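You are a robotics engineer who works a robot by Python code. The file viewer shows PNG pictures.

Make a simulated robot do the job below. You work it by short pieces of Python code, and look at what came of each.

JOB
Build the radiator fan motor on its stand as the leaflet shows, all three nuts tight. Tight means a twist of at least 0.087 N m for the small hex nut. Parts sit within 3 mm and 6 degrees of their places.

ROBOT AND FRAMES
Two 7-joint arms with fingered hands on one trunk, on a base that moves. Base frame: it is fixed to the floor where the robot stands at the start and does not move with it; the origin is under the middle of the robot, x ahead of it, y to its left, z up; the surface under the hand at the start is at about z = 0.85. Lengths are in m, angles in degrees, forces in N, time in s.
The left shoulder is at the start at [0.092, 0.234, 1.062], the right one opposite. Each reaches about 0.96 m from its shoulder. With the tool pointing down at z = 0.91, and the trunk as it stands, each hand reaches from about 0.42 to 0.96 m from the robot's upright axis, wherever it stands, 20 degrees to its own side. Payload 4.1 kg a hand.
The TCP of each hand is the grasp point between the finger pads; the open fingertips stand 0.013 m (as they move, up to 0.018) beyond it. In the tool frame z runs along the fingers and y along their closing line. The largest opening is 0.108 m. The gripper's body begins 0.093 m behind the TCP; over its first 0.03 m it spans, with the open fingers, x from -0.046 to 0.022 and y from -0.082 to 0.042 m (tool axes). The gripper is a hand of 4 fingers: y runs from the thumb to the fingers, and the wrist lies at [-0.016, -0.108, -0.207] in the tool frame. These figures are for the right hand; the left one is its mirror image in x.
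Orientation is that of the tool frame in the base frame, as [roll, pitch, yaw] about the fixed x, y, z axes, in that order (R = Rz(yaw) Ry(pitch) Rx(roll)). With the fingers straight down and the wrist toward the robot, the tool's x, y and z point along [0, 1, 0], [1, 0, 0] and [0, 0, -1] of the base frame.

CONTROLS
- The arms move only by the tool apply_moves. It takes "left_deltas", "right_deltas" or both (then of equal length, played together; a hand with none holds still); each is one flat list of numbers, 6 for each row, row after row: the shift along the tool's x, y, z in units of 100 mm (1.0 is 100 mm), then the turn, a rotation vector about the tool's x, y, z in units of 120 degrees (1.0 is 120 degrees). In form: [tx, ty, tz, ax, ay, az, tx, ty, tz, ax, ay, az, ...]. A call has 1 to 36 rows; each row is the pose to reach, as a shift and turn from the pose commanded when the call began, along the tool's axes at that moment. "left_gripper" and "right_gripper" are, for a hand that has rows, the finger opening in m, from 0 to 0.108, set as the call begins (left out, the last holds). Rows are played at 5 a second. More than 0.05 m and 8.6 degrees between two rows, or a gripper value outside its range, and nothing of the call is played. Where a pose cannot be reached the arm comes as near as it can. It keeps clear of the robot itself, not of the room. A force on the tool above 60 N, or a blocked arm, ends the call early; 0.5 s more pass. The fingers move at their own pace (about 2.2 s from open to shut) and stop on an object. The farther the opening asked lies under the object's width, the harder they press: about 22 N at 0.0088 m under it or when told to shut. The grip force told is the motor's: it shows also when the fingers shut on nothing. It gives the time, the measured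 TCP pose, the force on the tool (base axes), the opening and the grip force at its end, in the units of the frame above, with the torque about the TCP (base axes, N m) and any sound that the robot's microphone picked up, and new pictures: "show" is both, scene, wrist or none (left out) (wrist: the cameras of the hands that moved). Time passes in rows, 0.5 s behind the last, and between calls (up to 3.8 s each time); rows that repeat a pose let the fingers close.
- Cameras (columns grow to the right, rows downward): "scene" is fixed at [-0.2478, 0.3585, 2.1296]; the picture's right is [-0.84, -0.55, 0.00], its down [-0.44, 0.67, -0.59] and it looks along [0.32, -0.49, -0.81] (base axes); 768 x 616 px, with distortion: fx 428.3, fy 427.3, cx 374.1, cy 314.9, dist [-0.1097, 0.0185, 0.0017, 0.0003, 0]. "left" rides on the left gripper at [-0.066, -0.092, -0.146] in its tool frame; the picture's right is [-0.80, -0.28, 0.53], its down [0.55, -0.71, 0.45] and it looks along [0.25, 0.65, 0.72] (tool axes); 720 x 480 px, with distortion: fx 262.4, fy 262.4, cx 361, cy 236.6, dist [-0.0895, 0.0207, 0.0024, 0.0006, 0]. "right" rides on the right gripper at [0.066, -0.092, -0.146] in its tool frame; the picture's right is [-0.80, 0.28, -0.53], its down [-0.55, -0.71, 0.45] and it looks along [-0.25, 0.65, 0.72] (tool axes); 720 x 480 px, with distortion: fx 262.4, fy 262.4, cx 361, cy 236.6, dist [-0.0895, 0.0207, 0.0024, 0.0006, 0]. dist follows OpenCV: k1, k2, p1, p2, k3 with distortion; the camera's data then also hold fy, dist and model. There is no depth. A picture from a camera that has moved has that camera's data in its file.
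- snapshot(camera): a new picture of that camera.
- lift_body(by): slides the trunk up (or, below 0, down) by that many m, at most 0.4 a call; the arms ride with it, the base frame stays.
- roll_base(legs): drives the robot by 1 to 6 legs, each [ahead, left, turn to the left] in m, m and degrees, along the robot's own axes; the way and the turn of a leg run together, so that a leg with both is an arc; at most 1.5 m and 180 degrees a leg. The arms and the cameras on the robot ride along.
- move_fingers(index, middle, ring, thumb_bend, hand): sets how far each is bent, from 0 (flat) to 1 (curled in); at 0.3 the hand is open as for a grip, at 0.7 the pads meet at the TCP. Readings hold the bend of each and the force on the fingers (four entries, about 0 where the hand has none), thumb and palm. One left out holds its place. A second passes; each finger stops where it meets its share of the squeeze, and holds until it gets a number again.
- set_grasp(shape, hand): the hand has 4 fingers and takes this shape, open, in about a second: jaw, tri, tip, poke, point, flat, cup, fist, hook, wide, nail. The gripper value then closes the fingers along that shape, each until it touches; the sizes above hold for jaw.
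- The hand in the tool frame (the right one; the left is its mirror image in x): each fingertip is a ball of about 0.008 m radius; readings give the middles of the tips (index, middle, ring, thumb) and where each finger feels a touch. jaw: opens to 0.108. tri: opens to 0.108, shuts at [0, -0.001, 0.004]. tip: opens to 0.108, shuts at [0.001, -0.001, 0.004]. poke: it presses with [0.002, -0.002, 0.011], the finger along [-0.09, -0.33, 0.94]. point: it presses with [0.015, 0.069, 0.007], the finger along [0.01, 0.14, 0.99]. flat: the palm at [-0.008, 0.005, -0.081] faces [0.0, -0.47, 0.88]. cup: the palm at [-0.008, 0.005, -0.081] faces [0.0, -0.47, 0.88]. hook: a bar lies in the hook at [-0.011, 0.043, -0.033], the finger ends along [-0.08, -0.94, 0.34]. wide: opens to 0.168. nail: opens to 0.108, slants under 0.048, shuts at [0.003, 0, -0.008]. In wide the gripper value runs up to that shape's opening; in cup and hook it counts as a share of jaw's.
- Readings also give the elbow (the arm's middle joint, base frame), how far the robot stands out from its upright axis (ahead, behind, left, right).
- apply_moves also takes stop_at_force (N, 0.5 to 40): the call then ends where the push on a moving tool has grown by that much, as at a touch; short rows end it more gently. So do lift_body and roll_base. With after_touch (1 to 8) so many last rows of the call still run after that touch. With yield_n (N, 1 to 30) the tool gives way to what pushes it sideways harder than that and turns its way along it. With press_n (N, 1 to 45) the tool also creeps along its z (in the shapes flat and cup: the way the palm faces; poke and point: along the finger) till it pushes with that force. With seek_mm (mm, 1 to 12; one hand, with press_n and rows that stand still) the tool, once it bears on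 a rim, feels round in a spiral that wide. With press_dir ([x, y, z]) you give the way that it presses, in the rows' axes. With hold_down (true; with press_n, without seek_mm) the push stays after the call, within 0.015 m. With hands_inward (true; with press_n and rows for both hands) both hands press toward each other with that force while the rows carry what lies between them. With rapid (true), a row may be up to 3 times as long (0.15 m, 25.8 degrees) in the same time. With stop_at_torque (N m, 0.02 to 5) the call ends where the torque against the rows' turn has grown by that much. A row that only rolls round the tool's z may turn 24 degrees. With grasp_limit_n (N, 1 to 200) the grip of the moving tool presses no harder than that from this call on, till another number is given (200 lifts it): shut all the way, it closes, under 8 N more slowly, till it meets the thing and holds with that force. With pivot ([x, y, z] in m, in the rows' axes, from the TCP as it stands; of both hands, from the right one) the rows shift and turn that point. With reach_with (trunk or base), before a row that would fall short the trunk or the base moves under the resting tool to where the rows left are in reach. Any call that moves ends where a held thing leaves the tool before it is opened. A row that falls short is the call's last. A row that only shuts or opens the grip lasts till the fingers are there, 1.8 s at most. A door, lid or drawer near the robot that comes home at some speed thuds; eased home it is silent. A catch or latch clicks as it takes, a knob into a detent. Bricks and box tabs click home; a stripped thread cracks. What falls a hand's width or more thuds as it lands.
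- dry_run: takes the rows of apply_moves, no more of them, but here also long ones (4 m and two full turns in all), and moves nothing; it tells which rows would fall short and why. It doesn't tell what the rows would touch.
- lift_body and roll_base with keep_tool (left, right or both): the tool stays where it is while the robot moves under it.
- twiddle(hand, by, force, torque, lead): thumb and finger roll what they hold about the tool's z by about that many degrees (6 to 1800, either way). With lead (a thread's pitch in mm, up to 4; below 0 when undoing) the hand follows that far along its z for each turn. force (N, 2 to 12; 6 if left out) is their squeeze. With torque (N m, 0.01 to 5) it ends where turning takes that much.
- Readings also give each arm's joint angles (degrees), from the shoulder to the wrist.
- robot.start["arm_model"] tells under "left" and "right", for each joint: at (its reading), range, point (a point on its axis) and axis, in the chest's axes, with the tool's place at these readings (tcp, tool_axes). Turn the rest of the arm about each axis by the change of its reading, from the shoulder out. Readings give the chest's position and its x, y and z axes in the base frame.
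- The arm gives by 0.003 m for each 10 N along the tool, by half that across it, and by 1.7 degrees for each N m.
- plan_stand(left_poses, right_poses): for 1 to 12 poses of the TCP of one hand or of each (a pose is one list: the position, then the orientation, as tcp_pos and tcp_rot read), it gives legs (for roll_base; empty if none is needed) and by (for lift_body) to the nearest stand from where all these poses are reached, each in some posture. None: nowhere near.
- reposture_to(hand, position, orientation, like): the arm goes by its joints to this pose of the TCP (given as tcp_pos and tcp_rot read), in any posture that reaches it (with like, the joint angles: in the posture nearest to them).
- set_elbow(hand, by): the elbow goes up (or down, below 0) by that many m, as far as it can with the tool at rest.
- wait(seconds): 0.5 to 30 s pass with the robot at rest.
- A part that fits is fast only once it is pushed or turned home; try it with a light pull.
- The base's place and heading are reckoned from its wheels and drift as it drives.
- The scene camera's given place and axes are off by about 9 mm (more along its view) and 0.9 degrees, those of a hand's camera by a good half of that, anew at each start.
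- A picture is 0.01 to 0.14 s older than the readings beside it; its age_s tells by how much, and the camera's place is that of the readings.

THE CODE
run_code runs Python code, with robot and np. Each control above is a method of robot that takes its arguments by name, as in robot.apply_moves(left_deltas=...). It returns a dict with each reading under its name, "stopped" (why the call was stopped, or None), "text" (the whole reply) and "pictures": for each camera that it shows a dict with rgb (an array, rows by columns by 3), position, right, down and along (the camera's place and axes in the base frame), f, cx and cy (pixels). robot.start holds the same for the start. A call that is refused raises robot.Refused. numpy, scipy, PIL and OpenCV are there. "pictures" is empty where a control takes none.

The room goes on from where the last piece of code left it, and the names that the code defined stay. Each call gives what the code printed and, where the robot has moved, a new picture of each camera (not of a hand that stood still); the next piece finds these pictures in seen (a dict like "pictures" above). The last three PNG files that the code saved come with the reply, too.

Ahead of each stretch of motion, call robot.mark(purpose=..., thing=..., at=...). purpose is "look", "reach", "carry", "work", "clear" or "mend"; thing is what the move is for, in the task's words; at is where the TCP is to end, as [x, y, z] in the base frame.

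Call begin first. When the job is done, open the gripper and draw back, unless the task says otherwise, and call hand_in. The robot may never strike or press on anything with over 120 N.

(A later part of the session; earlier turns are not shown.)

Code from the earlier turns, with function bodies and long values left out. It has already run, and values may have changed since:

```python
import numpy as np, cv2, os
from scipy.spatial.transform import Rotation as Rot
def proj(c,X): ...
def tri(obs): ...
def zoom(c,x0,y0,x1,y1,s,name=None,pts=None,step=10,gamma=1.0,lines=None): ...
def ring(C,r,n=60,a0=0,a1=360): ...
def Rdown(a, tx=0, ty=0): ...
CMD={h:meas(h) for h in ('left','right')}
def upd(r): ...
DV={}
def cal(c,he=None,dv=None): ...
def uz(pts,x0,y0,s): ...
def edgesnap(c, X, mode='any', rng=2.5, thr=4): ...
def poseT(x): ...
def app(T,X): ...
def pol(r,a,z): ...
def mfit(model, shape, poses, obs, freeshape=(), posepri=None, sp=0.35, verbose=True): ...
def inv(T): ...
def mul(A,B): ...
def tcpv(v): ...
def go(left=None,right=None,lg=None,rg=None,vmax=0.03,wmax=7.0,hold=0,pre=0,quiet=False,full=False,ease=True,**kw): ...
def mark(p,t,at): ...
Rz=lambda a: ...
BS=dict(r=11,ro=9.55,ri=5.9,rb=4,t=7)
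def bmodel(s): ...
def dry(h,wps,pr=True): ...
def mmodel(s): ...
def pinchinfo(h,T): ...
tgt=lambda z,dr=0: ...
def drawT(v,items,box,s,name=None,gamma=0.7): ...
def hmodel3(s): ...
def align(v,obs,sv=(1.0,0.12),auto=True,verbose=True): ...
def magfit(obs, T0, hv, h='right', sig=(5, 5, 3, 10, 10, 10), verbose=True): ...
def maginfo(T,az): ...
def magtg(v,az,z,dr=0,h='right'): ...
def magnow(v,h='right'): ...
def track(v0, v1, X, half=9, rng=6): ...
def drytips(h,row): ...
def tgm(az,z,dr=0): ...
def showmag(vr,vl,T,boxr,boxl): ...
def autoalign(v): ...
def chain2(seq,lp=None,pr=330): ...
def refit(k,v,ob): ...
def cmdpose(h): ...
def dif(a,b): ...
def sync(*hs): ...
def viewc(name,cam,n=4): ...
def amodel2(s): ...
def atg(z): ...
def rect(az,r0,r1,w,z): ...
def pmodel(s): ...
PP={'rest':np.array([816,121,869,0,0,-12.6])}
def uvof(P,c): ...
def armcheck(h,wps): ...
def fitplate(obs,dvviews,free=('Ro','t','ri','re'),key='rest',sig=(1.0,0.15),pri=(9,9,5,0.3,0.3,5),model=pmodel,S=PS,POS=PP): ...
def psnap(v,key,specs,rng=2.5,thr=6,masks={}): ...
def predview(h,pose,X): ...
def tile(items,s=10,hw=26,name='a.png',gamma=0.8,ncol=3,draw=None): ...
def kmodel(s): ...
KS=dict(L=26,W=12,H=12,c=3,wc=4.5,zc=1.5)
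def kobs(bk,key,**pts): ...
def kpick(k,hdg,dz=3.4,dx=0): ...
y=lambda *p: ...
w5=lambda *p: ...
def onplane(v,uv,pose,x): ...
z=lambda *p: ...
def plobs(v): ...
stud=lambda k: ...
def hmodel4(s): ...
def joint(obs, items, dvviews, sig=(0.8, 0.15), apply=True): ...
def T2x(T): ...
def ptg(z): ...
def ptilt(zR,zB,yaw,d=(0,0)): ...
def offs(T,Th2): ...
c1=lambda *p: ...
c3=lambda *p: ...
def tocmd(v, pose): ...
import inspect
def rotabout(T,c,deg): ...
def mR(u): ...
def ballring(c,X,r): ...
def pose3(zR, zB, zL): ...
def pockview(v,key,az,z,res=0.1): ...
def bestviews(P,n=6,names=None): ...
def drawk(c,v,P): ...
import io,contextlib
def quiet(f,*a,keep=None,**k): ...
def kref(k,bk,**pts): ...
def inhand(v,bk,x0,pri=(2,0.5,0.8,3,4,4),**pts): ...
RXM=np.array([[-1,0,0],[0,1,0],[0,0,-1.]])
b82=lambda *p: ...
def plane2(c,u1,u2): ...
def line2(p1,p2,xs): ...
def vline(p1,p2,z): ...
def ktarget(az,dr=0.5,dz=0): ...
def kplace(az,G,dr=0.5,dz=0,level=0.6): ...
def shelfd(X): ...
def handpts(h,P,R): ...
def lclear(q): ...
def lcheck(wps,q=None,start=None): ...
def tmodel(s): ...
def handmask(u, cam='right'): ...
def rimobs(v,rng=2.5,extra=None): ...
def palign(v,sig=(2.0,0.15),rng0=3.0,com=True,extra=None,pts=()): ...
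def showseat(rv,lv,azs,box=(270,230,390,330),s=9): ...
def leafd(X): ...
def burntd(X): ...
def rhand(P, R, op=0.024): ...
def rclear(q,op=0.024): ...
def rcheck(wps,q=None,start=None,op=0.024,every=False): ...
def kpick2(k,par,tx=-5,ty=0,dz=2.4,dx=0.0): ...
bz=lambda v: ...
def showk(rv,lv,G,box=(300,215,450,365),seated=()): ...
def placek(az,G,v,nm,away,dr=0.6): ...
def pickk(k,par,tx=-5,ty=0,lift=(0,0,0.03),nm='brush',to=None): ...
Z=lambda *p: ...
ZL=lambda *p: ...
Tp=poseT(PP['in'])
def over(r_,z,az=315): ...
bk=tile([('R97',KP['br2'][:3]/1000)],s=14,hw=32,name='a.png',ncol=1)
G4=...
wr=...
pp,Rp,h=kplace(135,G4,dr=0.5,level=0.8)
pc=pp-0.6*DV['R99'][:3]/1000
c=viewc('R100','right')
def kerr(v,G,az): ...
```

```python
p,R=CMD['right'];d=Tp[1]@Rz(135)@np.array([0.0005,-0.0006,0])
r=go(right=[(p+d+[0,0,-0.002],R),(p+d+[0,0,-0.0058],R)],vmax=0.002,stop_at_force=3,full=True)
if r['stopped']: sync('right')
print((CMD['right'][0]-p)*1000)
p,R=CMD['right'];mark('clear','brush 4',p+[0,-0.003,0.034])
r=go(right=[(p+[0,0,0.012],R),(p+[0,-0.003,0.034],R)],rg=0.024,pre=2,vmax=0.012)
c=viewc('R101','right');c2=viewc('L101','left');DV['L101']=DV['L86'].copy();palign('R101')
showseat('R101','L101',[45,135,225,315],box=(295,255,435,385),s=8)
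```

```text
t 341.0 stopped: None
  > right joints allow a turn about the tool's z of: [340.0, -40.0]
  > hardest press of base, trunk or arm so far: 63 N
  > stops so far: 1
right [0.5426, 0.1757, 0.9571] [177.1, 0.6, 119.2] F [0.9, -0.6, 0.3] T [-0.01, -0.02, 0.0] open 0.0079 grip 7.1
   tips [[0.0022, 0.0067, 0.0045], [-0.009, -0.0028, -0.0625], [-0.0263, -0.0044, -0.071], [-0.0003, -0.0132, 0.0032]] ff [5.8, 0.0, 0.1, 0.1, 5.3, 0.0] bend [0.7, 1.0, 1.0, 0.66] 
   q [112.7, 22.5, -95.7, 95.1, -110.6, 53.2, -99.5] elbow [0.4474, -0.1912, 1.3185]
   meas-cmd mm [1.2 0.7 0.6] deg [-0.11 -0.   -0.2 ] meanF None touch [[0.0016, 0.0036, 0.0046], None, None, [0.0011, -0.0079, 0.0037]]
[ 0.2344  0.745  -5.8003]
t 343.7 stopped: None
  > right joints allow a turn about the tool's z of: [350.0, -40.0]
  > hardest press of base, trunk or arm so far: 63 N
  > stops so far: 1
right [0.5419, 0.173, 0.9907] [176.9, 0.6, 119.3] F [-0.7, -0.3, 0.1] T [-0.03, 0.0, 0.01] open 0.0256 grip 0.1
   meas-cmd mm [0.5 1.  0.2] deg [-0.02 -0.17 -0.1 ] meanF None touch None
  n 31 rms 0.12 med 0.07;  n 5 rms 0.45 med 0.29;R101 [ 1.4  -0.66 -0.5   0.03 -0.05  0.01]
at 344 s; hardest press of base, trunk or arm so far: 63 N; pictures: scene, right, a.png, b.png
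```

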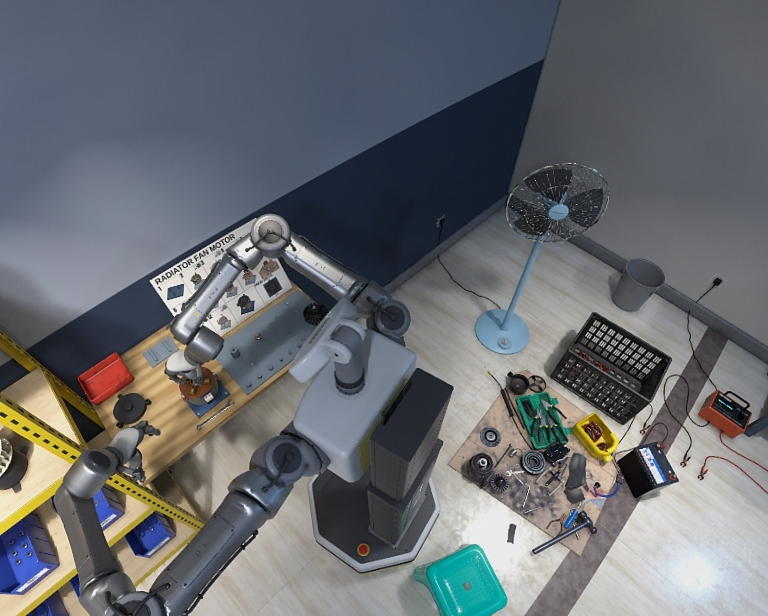

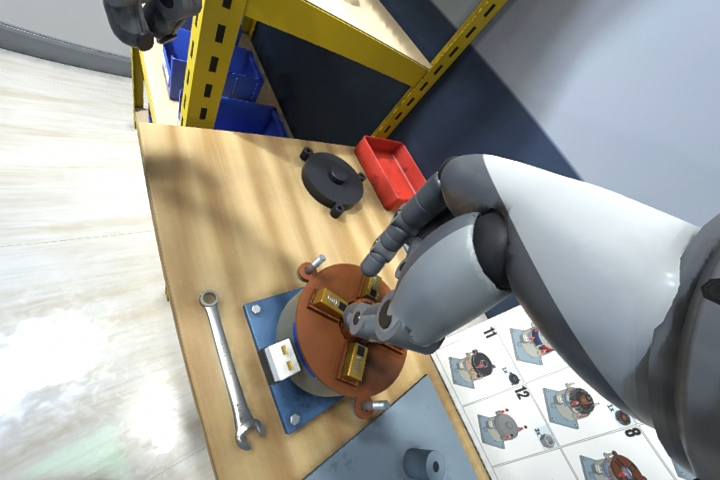

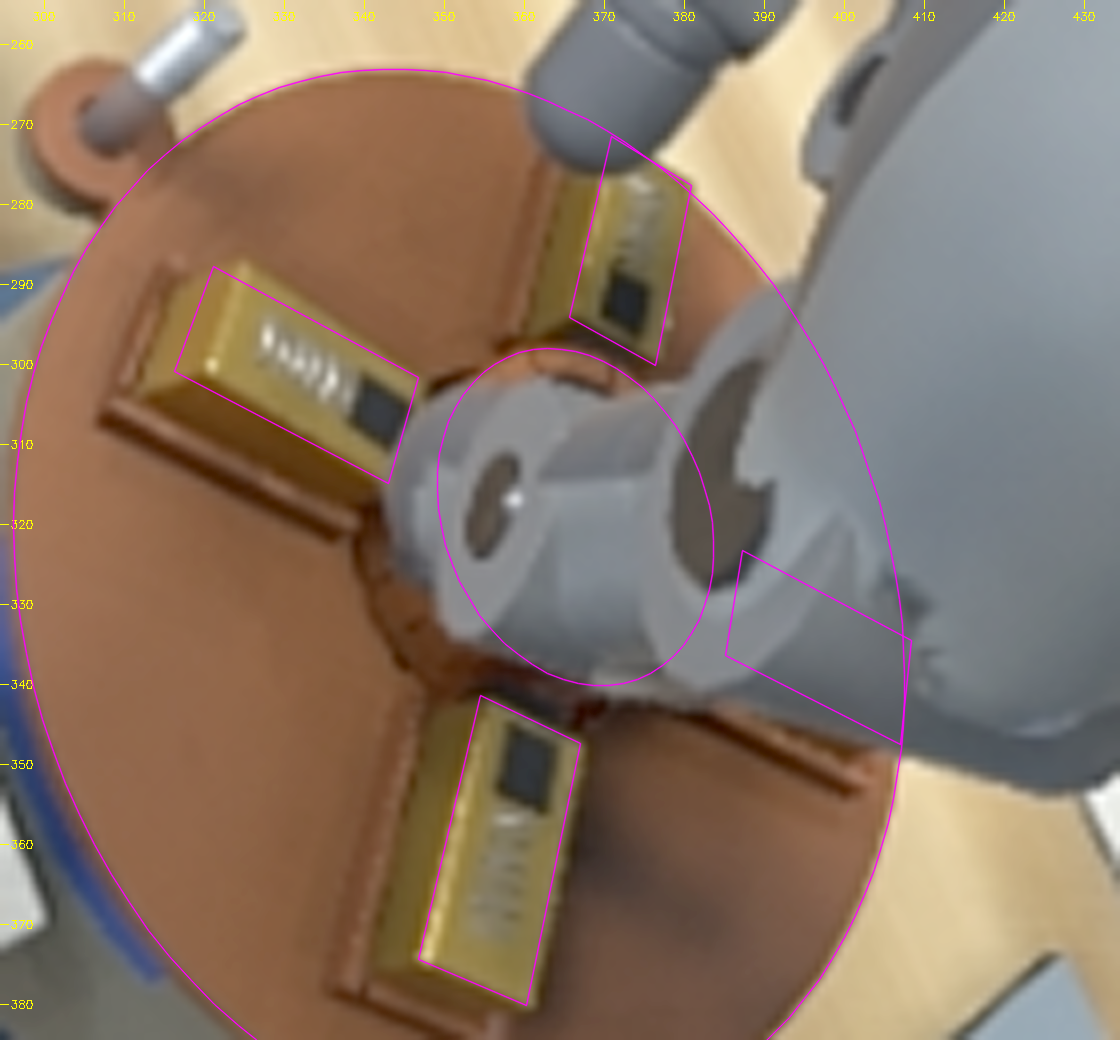

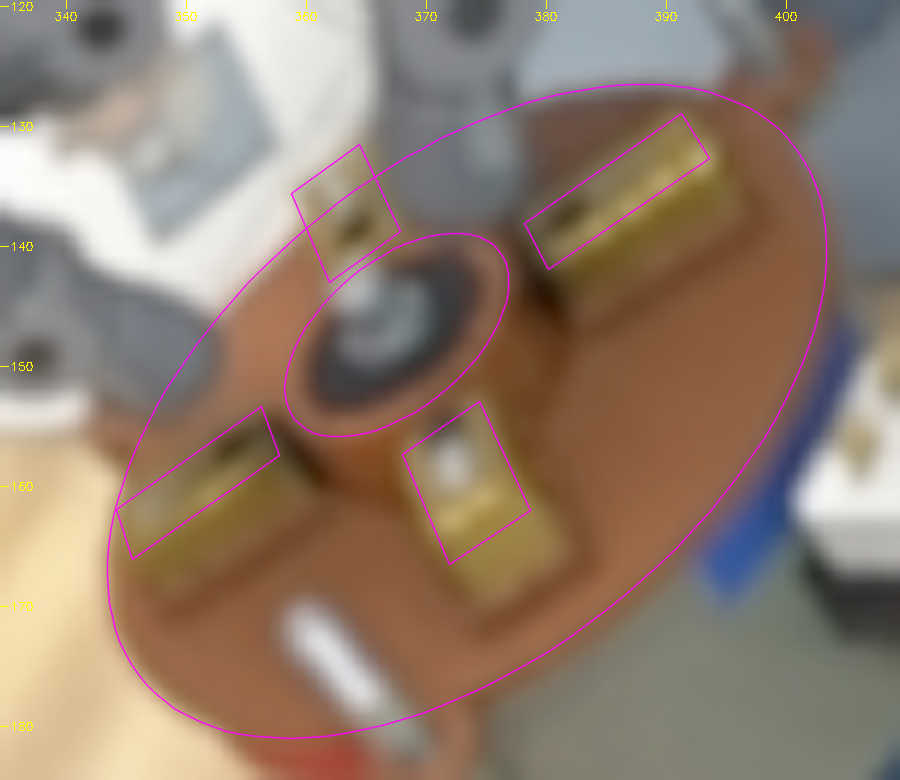

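```python
Z=lambda *p:uz(np.array(p,float).reshape(-1,2),295,255,8)[0];ZL=lambda *p:uz(np.array(p,float).reshape(-1,2),335,120,12)[0]
K3={'k':T2x(ktarget(135,0.1))}
out=joint([('R101','k','BL',Z(243,257)),('R101','k','BR',Z(208,367)),('R101','k','BRb',Z(133,408)),('R101','k','FL',Z(425,382)),('L101','k','BL',ZL(438,527)),('L101','k','BR',ZL(520,478))],{'k':(kmodel,KS,K3,(1,1,2,10,10,3))},[])
Tk=poseT(out['k']);Ti=inv(poseT(PP['in']))
for f in ('FLb','FRb','BLb','BRb','BL','BR'): print(f,np.round(Rz(-135)@app(Ti,app(Tk,kmodel(KS)[f]/1000))*1000,1))
drawT('R101',[(kmodel,KS,Tk,['top','bot'])],(300,275,360,330),16,'a.png');
```

```text
R101 k BL [-0.5  0.6]
   R101 k BR [-0.1  0.1]
   R101 k BRb [ 0.2 -0.5]
   R101 k FL [0.1 0. ]
   L101 k BL [-0.3  0.5]
   L101 k BR [-0.6 -0.4]
k [538.58 174.86 955.21   5.49   7.85 -56.14] +- [0.36 0.15 0.55 1.45 1.39 0.74]
FLb [22.  -4.6  0.8]
FRb [21.7  7.   1.5]
BLb [45.7 -4.2  4.5]
BRb [45.4  7.4  5.2]
BL [43.9 -5.  16. ]
BR [43.6  6.7 16.7]
at 344 s; hardest press of base, trunk or arm so far: 63 N; pictures: a.png
```

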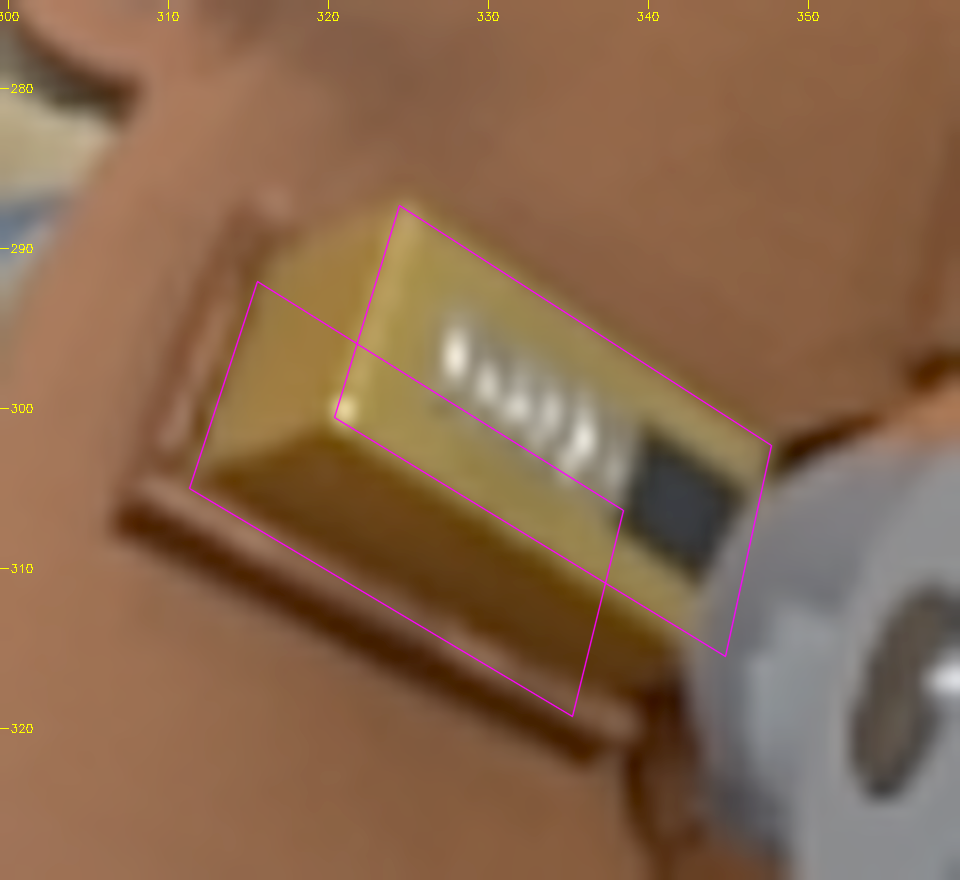

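```python
R=CMD['right'][1]
def over(r_,z,az=135): return app(Tp,pol(r_,az,z)/1000)-R@np.array([0.0012,-0.0008,0.012])+[0,0,0.0004]
mark('mend','brush 4',over(40.5,11.6))
r=go(right=[(over(40.8,23),R),(over(40.8,17.5),R)],rg=0.0,vmax=0.008,pre=1)
r=go(right=[(over(40.7,15.5),R),(over(39.9,14),R),(over(39.7,9.5),R)],vmax=0.002,stop_at_force=4,full=True)
sync('right');print((CMD['right'][0]-over(39.7,11.6))*1000)
c=viewc('R102','right');c2=viewc('L102','left');DV['L102']=DV['L86'].copy();palign('R102')
showseat('R102','L102',[45,135,225,315],box=(305,245,445,385),s=7)
```

```text
t 346.2 stopped: None
  > right joints allow a turn about the tool's z of: [340.0, -40.0]
  > hardest press of base, trunk or arm so far: 63 N
  > stops so far: 1
right [0.5351, 0.1831, 0.9708] [177.1, 0.7, 119.1] F [-0.2, -0.3, -0.7] T [0.04, 0.02, -0.03] open 0.0 grip 6.8
   meas-cmd mm [0.1 1.3 0.1] deg [-0.2  -0.05 -0.3 ] meanF None touch None
t 347.7 stopped: None
  > right joints allow a turn about the tool's z of: [340.0, -40.0]
  > hardest press of base, trunk or arm so far: 63 N
  > stops so far: 1
right [0.5344, 0.1827, 0.9641] [177.0, 0.6, 119.3] F [-0.1, 0.7, 3.8] T [0.04, -0.01, -0.03] open 0.0 grip 6.9
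   tips [[0.0014, 0.0047, 0.0046], [-0.0091, -0.0029, -0.0629], [-0.0265, -0.0038, -0.0715], [0.0008, -0.0073, 0.0028]] ff [0.0, 0.0, 0.0, 0.0, 0.0, 0.1] bend [0.69, 1.0, 1.0, 0.7] 
   q [113.3, 22.0, -94.9, 95.0, -109.9, 54.1, -99.5] elbow [0.4441, -0.1889, 1.3167]
   meas-cmd mm [-1.2  1.8  1.4] deg [-0.07 -0.09 -0.1 ] meanF None touch None
[-0.0182  0.2316 -2.2869]
  n 22 rms 0.08 med 0.05;R102 [ 0.6  -0.78  0.91 -0.01 -0.01  0.  ]
at 348 s; hardest press of base, trunk or arm so far: 63 N; pictures: scene, right, a.png, b.png
```

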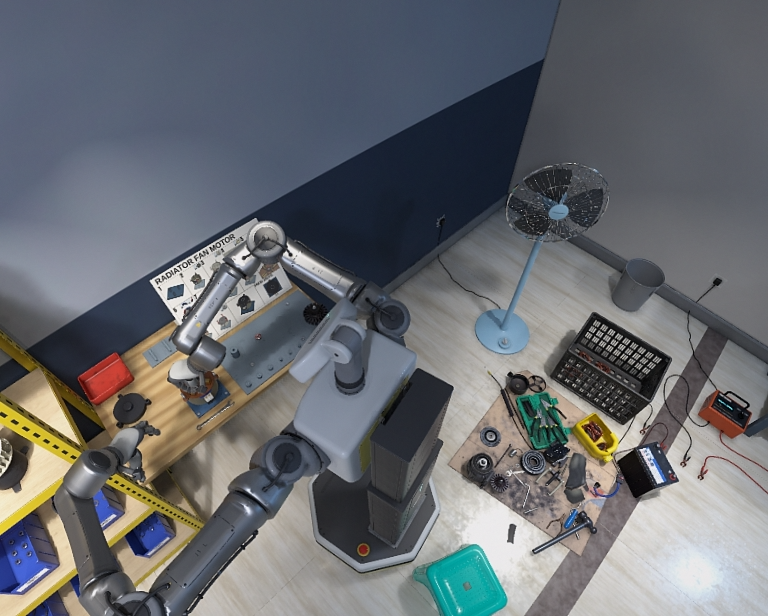

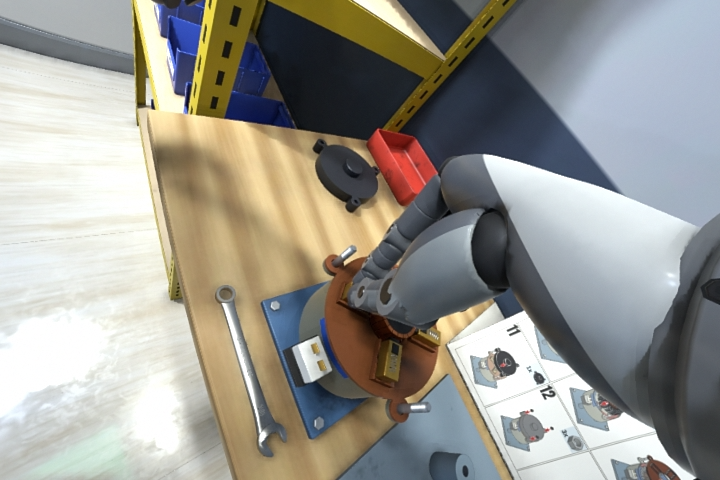

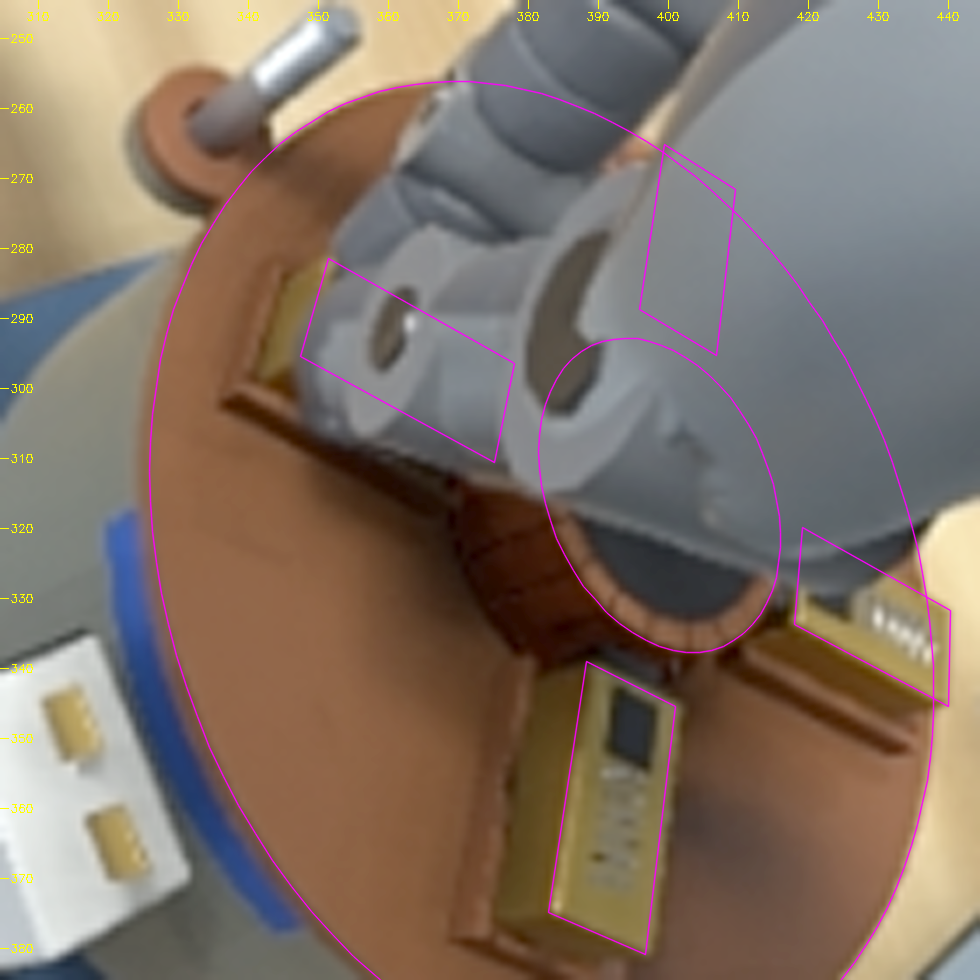

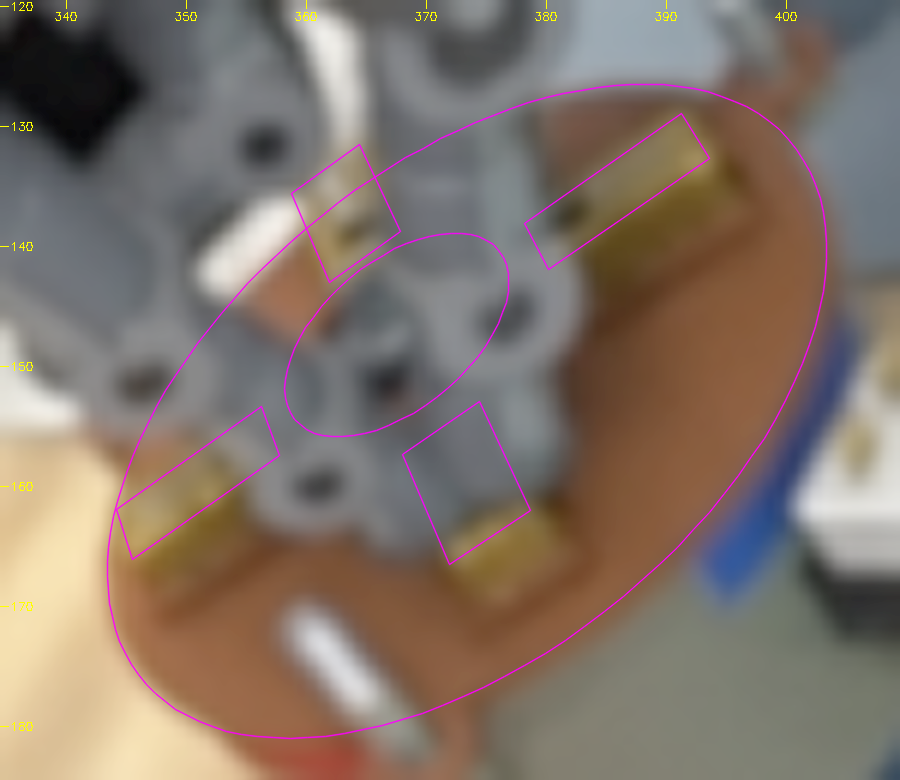

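```python
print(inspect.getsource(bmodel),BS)
bk=tile([(v,(0.5572,-0.1159,0.862)) for v in ('R97','R98','R91','R92','R82','R88')],s=8,hw=26,name='a.png')
```

```text
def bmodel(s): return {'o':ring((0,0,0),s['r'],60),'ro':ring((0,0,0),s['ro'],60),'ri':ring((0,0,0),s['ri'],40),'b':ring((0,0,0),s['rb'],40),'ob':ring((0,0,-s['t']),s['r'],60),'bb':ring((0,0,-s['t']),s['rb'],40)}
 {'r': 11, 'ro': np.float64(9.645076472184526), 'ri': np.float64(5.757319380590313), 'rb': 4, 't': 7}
at 348 s; hardest press of base, trunk or arm so far: 63 N; pictures: a.png
```

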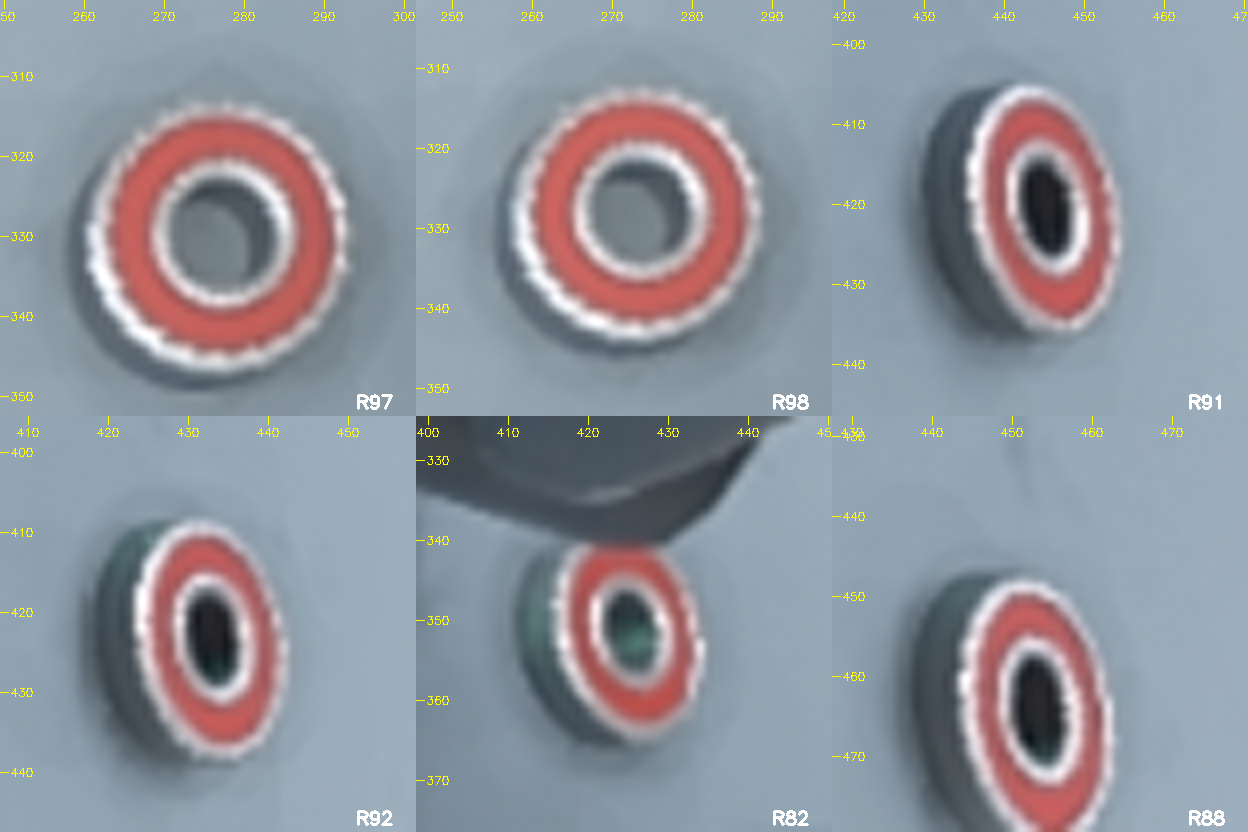

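```python
B2=dict(r=9.5,ro=8.2,ri=4.9,rb=3.8,t=6);BP2={'m':np.array([557.2,-115.9,862,0,0,0.])}
cen={'R97':(223,235),'R98':(641,212),'R91':(1048,210),'R92':(214,637),'R88':(1041,708),'R82':(632,637)}
obs=[(bk(p)[0],bk(p)[1][0]) for p in cen.values()];X,e=tri([(cal(v),u) for v,u in obs]);print(X,np.round(e,1));BP2['m'][:3]=X*1000
def redge(c,X,sign,rng=1.5):
    c2=dict(c);f=c['rgb'].astype(np.float32);red=np.clip(f[...,0]-0.5*(f[...,1]+f[...,2])+40,0,255);c2['rgb']=np.dstack([red]*3);return edgesnap(c2,X,'any',rng,8)
for v,u in obs: DV[v]=np.zeros(6)
for it in range(3):
    ob=[];T=poseT(BP2['m']);M=bmodel(B2)
    for v,u0 in obs[:5]:
        c=cal(v);sh_=(u0-proj(c,T[0])) if it==0 else 0
        c=dict(c);c['cx']=c['cx']+(sh_[0] if it==0 else 0);c['cy']=c['cy']+(sh_[1] if it==0 else 0)
        for f in ('ro','ri'): ob.append((v,'m',f,redge(c,app(T,M[f]/1000),1,1.2)))
        if v in('R97','R98'): ob.append((v,'m','b',edgesnap(c,app(T,M['b']/1000),'any',1.0,10)))
    out=quiet(joint,ob,{'m':(bmodel,B2,BP2,(3,3,1,0.01,0.01,0.01))},[v for v,_ in obs[:5]],sig=(0.8,0.1));BP2.update(out)
    mfit(bmodel,B2,BP2,ob,freeshape=('ro','ri','rb'),posepri={'m':(BP2['m'],(0.1,0.1,0.1,0.01,0.01,0.01))},verbose=False)
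def drawb(c,v,P): M=bmodel(B2);return [proj(c,app(poseT(BP2['m']),M[f]/1000)) for f in ('o','ro','b','ob')]
tile([(v,BP2['m'][:3]/1000) for v in ('R97','R98','R91','R92','R82','R88')],s=8,hw=26,name='a.png',draw=drawb);
```

```text
[ 0.5575 -0.1165  0.8621] [[ 0.3 -2.1]
 [-0.6  0.6]
 [-0.7  0.9]
 [-0.2 -0.4]
 [ 0.3 -1.8]
 [ 0.2 -0.1]]
Traceback (most recent call last):
  File "code246", line 14, in <module>
    out=quiet(joint,ob,{'m':(bmodel,B2,BP2,(3,3,1,0.01,0.01,0.01))},[v for v,_ in obs[:5]],sig=(0.8,0.1));BP2.update(out)
  File "code199", line 8, in quiet
    with contextlib.redirect_stdout(s): o=f(*a,**k)
                                          ~^^^^^^^^
  File "code157", line 24, in joint
    s=least_squares(res,x0,x_scale='jac');sd=np.sqrt(np.diag(np.linalg.pinv(s.jac.T@s.jac)));res(s.x,True);out={}
  File "code157", line 18, in res
    else: e=curvedist(u,uv.reshape(-1,2));w_=min(1,np.sqrt(8/len(e)))
                                                           ~^~~~~~~
ZeroDivisionError: division by zero
at 348 s; hardest press of base, trunk or arm so far: 63 N; pictures: none, as the robot has not moved
```

```python
def bmodel2(s): M=bmodel(s);M['c']=np.zeros(3);return M
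out=quiet(joint,[(v,'m','c',u) for v,u in obs],{'m':(bmodel2,B2,BP2,(3,3,1,0.01,0.01,0.01))},[v for v,_ in obs],sig=(0.8,0.1));BP2.update(out)
for it in range(3):
    ob=[];T=poseT(BP2['m']);M=bmodel(B2)
    for v,u0 in obs[:5]:
        c=cal(v)
        for f in ('ro','ri'): ob.append((v,'m',f,redge(c,app(T,M[f]/1000),1,1.2)))
        if v in('R97','R98'): ob.append((v,'m','b',edgesnap(c,app(T,M['b']/1000),'any',1.0,10)))
    ob=[o for o in ob if len(o[3])>3]
    with contextlib.redirect_stdout(io.StringIO()): BP2.update(joint(ob,{'m':(bmodel,B2,BP2,(3,3,1,0.01,0.01,0.01))},[v for v,_ in obs[:5]],sig=(0.8,0.1)))
    mfit(bmodel,B2,BP2,ob,freeshape=('ro','ri','rb'),posepri={'m':(BP2['m'],(0.1,0.1,0.1,0.01,0.01,0.01))},verbose=False)
def drawb(c,v,P): M=bmodel(B2);return [proj(c,app(poseT(BP2['m']),M[f]/1000)) for f in ('o','ro','b','ob')]
tile([(v,BP2['m'][:3]/1000) for v in ('R97','R98','R91','R92','R82','R88')],s=8,hw=26,name='a.png',draw=drawb);
```

```text
m [ 557.45 -116.54  862.07    0.      0.      0.  ] +- [0.38 0.43 0.52 0.01 0.01 0.01]
R97 [ 1.04  0.44  0.32  0.01 -0.01 -0.01]
R98 [-0.42  0.13 -0.18 -0.    0.    0.  ]
R91 [ 0.54 -0.29 -0.41 -0.01  0.   -0.02]
R92 [-0.25 -0.09 -0.06 -0.    0.    0.01]
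R88 [-1.02 -0.23  0.21  0.01  0.01  0.04]
R82 [ 0.11  0.04  0.12 -0.   -0.    0.  ]
{'ro': '8.47+-0.06', 'ri': '5.36+-0.08', 'rb': '3.98+-0.09'}
m [ 557.25 -117.42  863.19    0.     -0.      0.  ] +- [0.05 0.06 0.06 0.01 0.01 0.01]
{'ro': '8.69+-0.05', 'ri': '5.58+-0.05', 'rb': '4.13+-0.06'}
m [ 557.25 -117.92  864.31    0.     -0.     -0.  ] +- [0.04 0.04 0.05 0.01 0.01 0.01]
{'ro': '8.84+-0.04', 'ri': '5.74+-0.04', 'rb': '4.26+-0.06'}
m [ 557.15 -118.48  865.69    0.     -0.     -0.  ] +- [0.04 0.04 0.05 0.01 0.01 0.01]
at 348 s; hardest press of base, trunk or arm so far: 63 N; pictures: a.png
```

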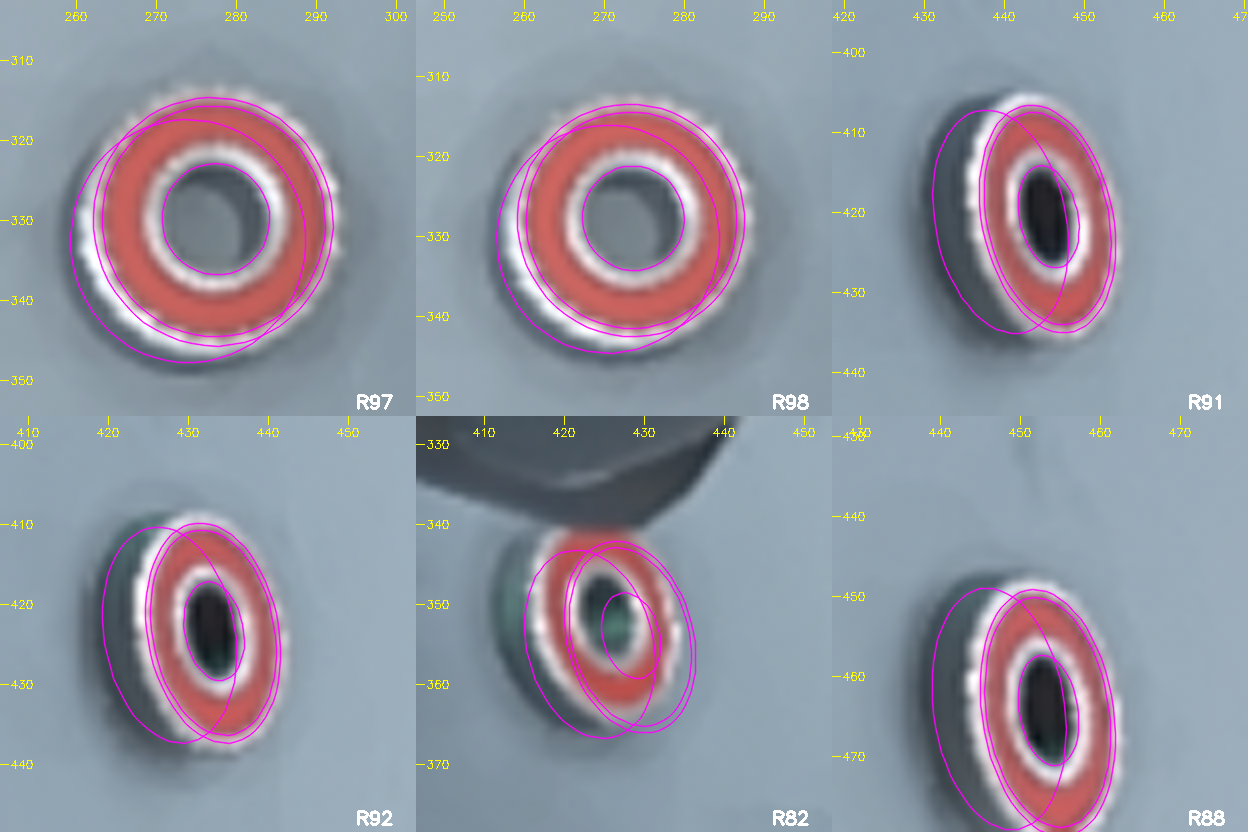

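```python
BP2['m']=np.array([557.45,-116.54,862.07,0,0,0.]);B2.update(r=10.5,ro=9.0,ri=5.8,rb=4.2)
for v,_ in obs: DV[v]=np.zeros(6)
BP2.update(quiet(joint,[(v,'m','c',u) for v,u in obs],{'m':(bmodel2,B2,BP2,(0.3,0.3,0.3,0.01,0.01,0.01))},[v for v,_ in obs],sig=(0.8,0.1)))
m0=BP2['m'].copy()
for it in range(3):
    ob=[];T=poseT(m0);M=bmodel(B2)
    for v,u0 in obs[:5]:
        c=cal(v)
        for f in ('ro','ri'): ob.append((v,'m',f,redge(c,app(T,M[f]/1000),1,1.2)))
        if v in('R97','R98'):
            u=edgesnap(c,app(T,M['b']/1000),'any',1.0,10);ob.append((v,'m','b',u))
            u=edgesnap(c,app(T,M['ob']/1000),'any',1.5,5);u0=proj(c,T[0]);ob.append((v,'m','ob',u[(u[:,0]<u0[0]-6)&(u[:,1]>u0[1])]))
        else:
            u=edgesnap(c,app(T,M['ob']/1000),'any',1.5,5);u0=proj(c,T[0]);ob.append((v,'m','ob',u[(u[:,0]<u0[0]-11)]))
    ob=[o for o in ob if len(o[3])>3]
    mfit(bmodel,B2,BP2,ob,freeshape=('ro','ri','rb','r','t'),posepri={'m':(m0,(0.02,0.02,0.02,0.01,0.01,0.01))},verbose=False)
BP2['m']=m0
tile([(v,BP2['m'][:3]/1000) for v in ('R97','R98','R91','R92','R82','R88')],s=8,hw=26,name='a.png',draw=drawb);
```

```text
m [ 557.45 -116.54  862.07    0.     -0.      0.  ] +- [0.23 0.24 0.27 0.01 0.01 0.01]
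R97 [ 1.04  0.44  0.32  0.01 -0.01 -0.01]
R98 [-0.42  0.13 -0.18 -0.    0.    0.  ]
R91 [ 0.54 -0.29 -0.41 -0.01  0.   -0.02]
R92 [-0.25 -0.09 -0.06 -0.    0.    0.01]
R88 [-1.02 -0.23  0.21  0.01  0.01  0.04]
R82 [ 0.11  0.04  0.12 -0.   -0.    0.  ]
{'ro': '9.07+-0.05', 'ri': '5.89+-0.05', 'rb': '4.38+-0.06', 'r': '10.37+-0.10', 't': '7.26+-0.20'}
m [ 557.48 -116.54  862.08    0.     -0.      0.  ] +- [0.02 0.02 0.02 0.01 0.01 0.01]
{'ro': '9.07+-0.05', 'ri': '5.89+-0.04', 'rb': '4.38+-0.06', 'r': '10.29+-0.10', 't': '7.47+-0.19'}
m [ 557.48 -116.54  862.08    0.      0.     -0.  ] +- [0.02 0.02 0.02 0.01 0.01 0.01]
{'ro': '9.07+-0.05', 'ri': '5.89+-0.04', 'rb': '4.38+-0.06', 'r': '10.26+-0.10', 't': '7.57+-0.19'}
m [ 557.48 -116.54  862.08    0.      0.     -0.  ] +- [0.02 0.02 0.02 0.01 0.01 0.01]
at 348 s; hardest press of base, trunk or arm so far: 63 N; pictures: a.png
```

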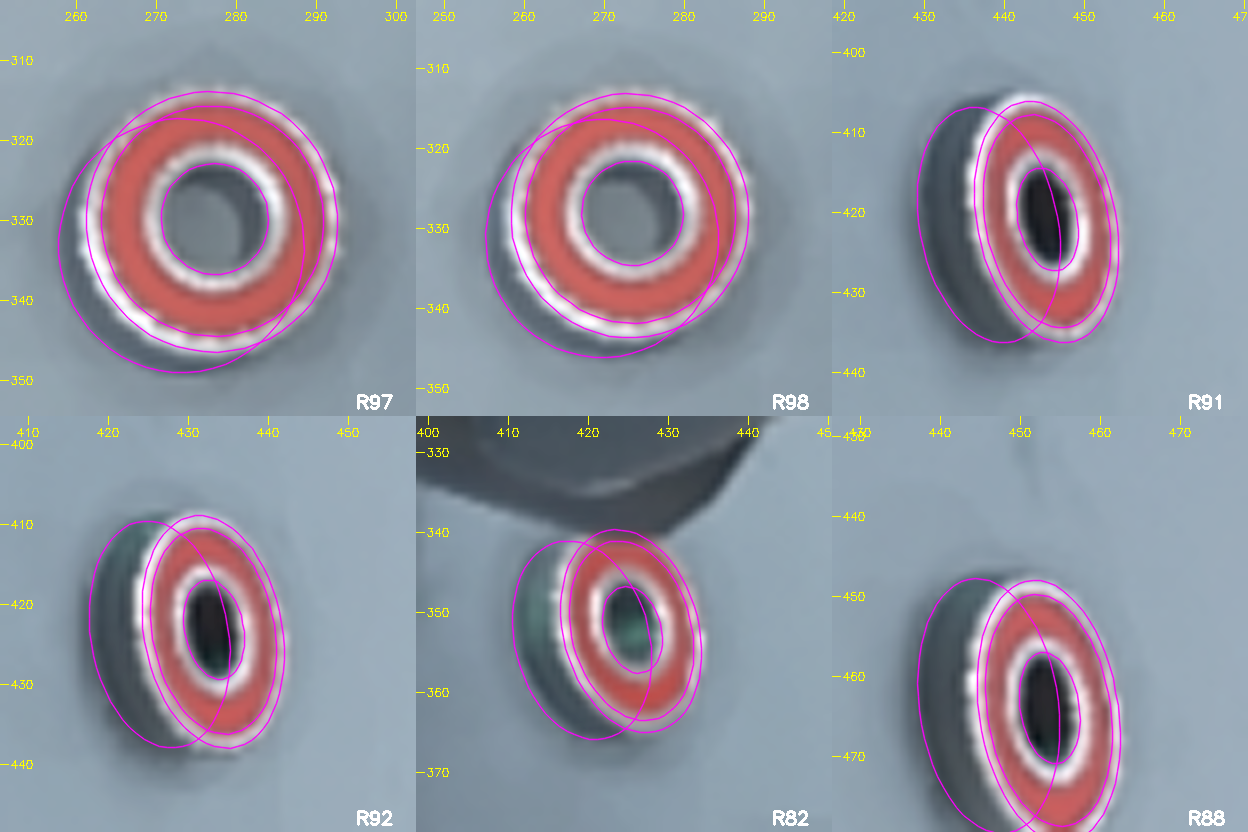

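```python
print(bestviews((0.446,0.0,0.873),12))
def dr2(c,v,P): return [proj(c,ring(P,r_,40)) for r_ in (0.011,0.013)]
tile([(v,(0.446,0.0,0.873)) for v in ('R11','R12','R1')]+[(v,BP2['m'][:3]/1000) for v in ('R11','R12','R1')],s=7,hw=30,name='a.png',draw=dr2);
```

```text
[(np.float64(0.121), 'L11', [400, 228], False), (np.float64(0.124), 'R13', [192, 376], False), (np.float64(0.129), 'R12', [190, 389], False), (np.float64(0.15), 'L10', [426, 255], True), (np.float64(0.181), 'R11', [189, 262], True), (np.float64(0.182), 'R22', [346, 281], False), (np.float64(0.183), 'R19', [364, 291], False), (np.float64(0.193), 'R23', [344, 291], False), (np.float64(0.196), 'R20', [349, 298], False), (np.float64(0.208), 'R18', [342, 299], True), (np.float64(0.211), 'R40', [93, 135], False), (np.float64(0.214), 'R21', [329, 300], True)]
at 348 s; hardest press of base, trunk or arm so far: 63 N; pictures: a.png
```

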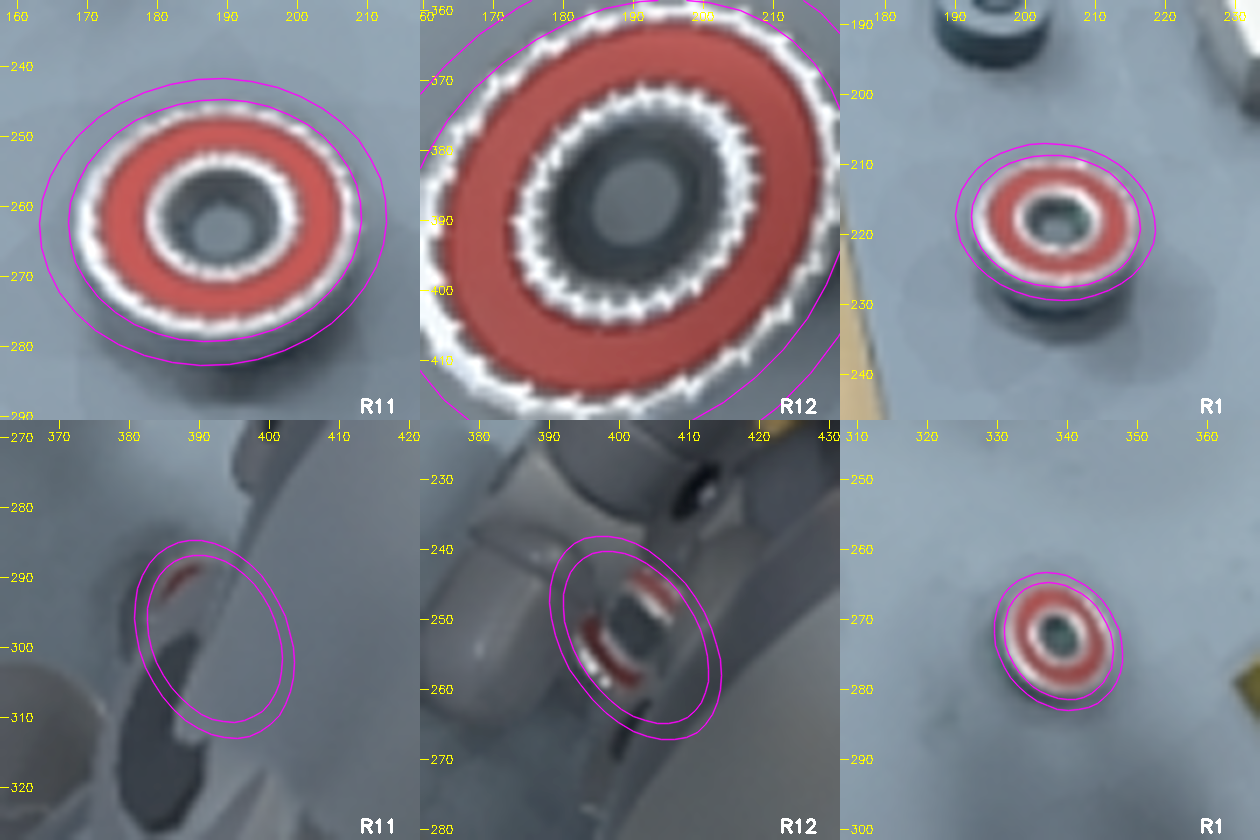

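```python
p,R=CMD['right'];B2.update(r=10.9,t=7.0)
Rb=Rdown(20);pb=np.array([0.55745,-0.11654,0.856+0.004])-Rb@np.array([0.002,0,0])
mark('clear','brush 4',p+[0.003,-0.02,0.04])
r=go(right=[(p+[0,-0.002,0.022],R),(p+[0.003,-0.02,0.04],Rdown(27,-2))],vmax=0.02)
c=viewc('R103','right');c2=viewc('L103','left');DV['L103']=DV['L86'].copy();palign('R103')
mark('reach','bearing',pb)
r=upd(robot.set_grasp(shape='nail',hand='right'))
w=[(np.array([0.55,0.04,1.0]),Rdown(23,-1)),(pb+[0,0.015,0.08],Rb),(pb+[0,0,0.022],Rb)]
rcheck(w+[(pb,Rb)],op=0.035)
r=go(right=w,rg=0.033,vmax=0.035,full=True)
c=viewc('R104','right')
showseat('R103','L103',[45,135,225,315],box=(265,235,405,365),s=7)
tile([('R104',BP2['m'][:3]/1000)],s=12,hw=40,name='c.png',draw=drawb,ncol=1);
```

```text
t 348.8 stopped: None
  > right joints allow a turn about the tool's z of: [350.0, -40.0]
  > hardest press of base, trunk or arm so far: 63 N
  > stops so far: 1
right [0.5379, 0.1614, 1.0026] [178.0, 0.2, 117.1] F [-0.4, -0.2, 0.2] T [0.01, -0.01, 0.02] open 0.0 grip 7.2
   meas-cmd mm [-0.7  0.3  0.1] deg [-0.18 -0.09  0.1 ] meanF None touch None
  n 33 rms 0.07 med 0.01;R103 [-0.47 -1.58 -0.47 -0.02  0.01 -0.  ]
min clear: hand-leaflet 0.058 arm-leaflet 0.166 burnt 0.083 [  96.   57. -105.  116. -128.   46. -100.]
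t 352.7 stopped: None
  > right joints allow a turn about the tool's z of: [320.0, -20.0]
  > hardest press of base, trunk or arm so far: 63 N
  > stops so far: 1
right [0.558, -0.1176, 0.8795] [-179.7, 0.0, 109.9] F [-0.1, -0.7, -0.9] T [0.01, 0.01, -0.01] open 0.0327 grip 0.0
   tips [[0.0012, 0.0247, -0.0072], [-0.0101, -0.0036, -0.0513], [-0.0263, -0.0082, -0.0593], [-0.0018, -0.0243, -0.0091]] ff [0.0, 0.0, 0.1, 0.0, 0.0, 0.1] bend [0.65, 0.93, 0.95, 0.29] 
   q [98.8, 58.3, -104.7, 117.5, -125.1, 46.8, -101.0] elbow [0.3994, -0.4379, 1.2791]
   meas-cmd mm [-0.1  0.8 -2.5] deg [-0.1   0.28 -0.1 ] meanF None touch None
at 353 s; hardest press of base, trunk or arm so far: 63 N; pictures: scene, right, a.png, b.png, c.png
```

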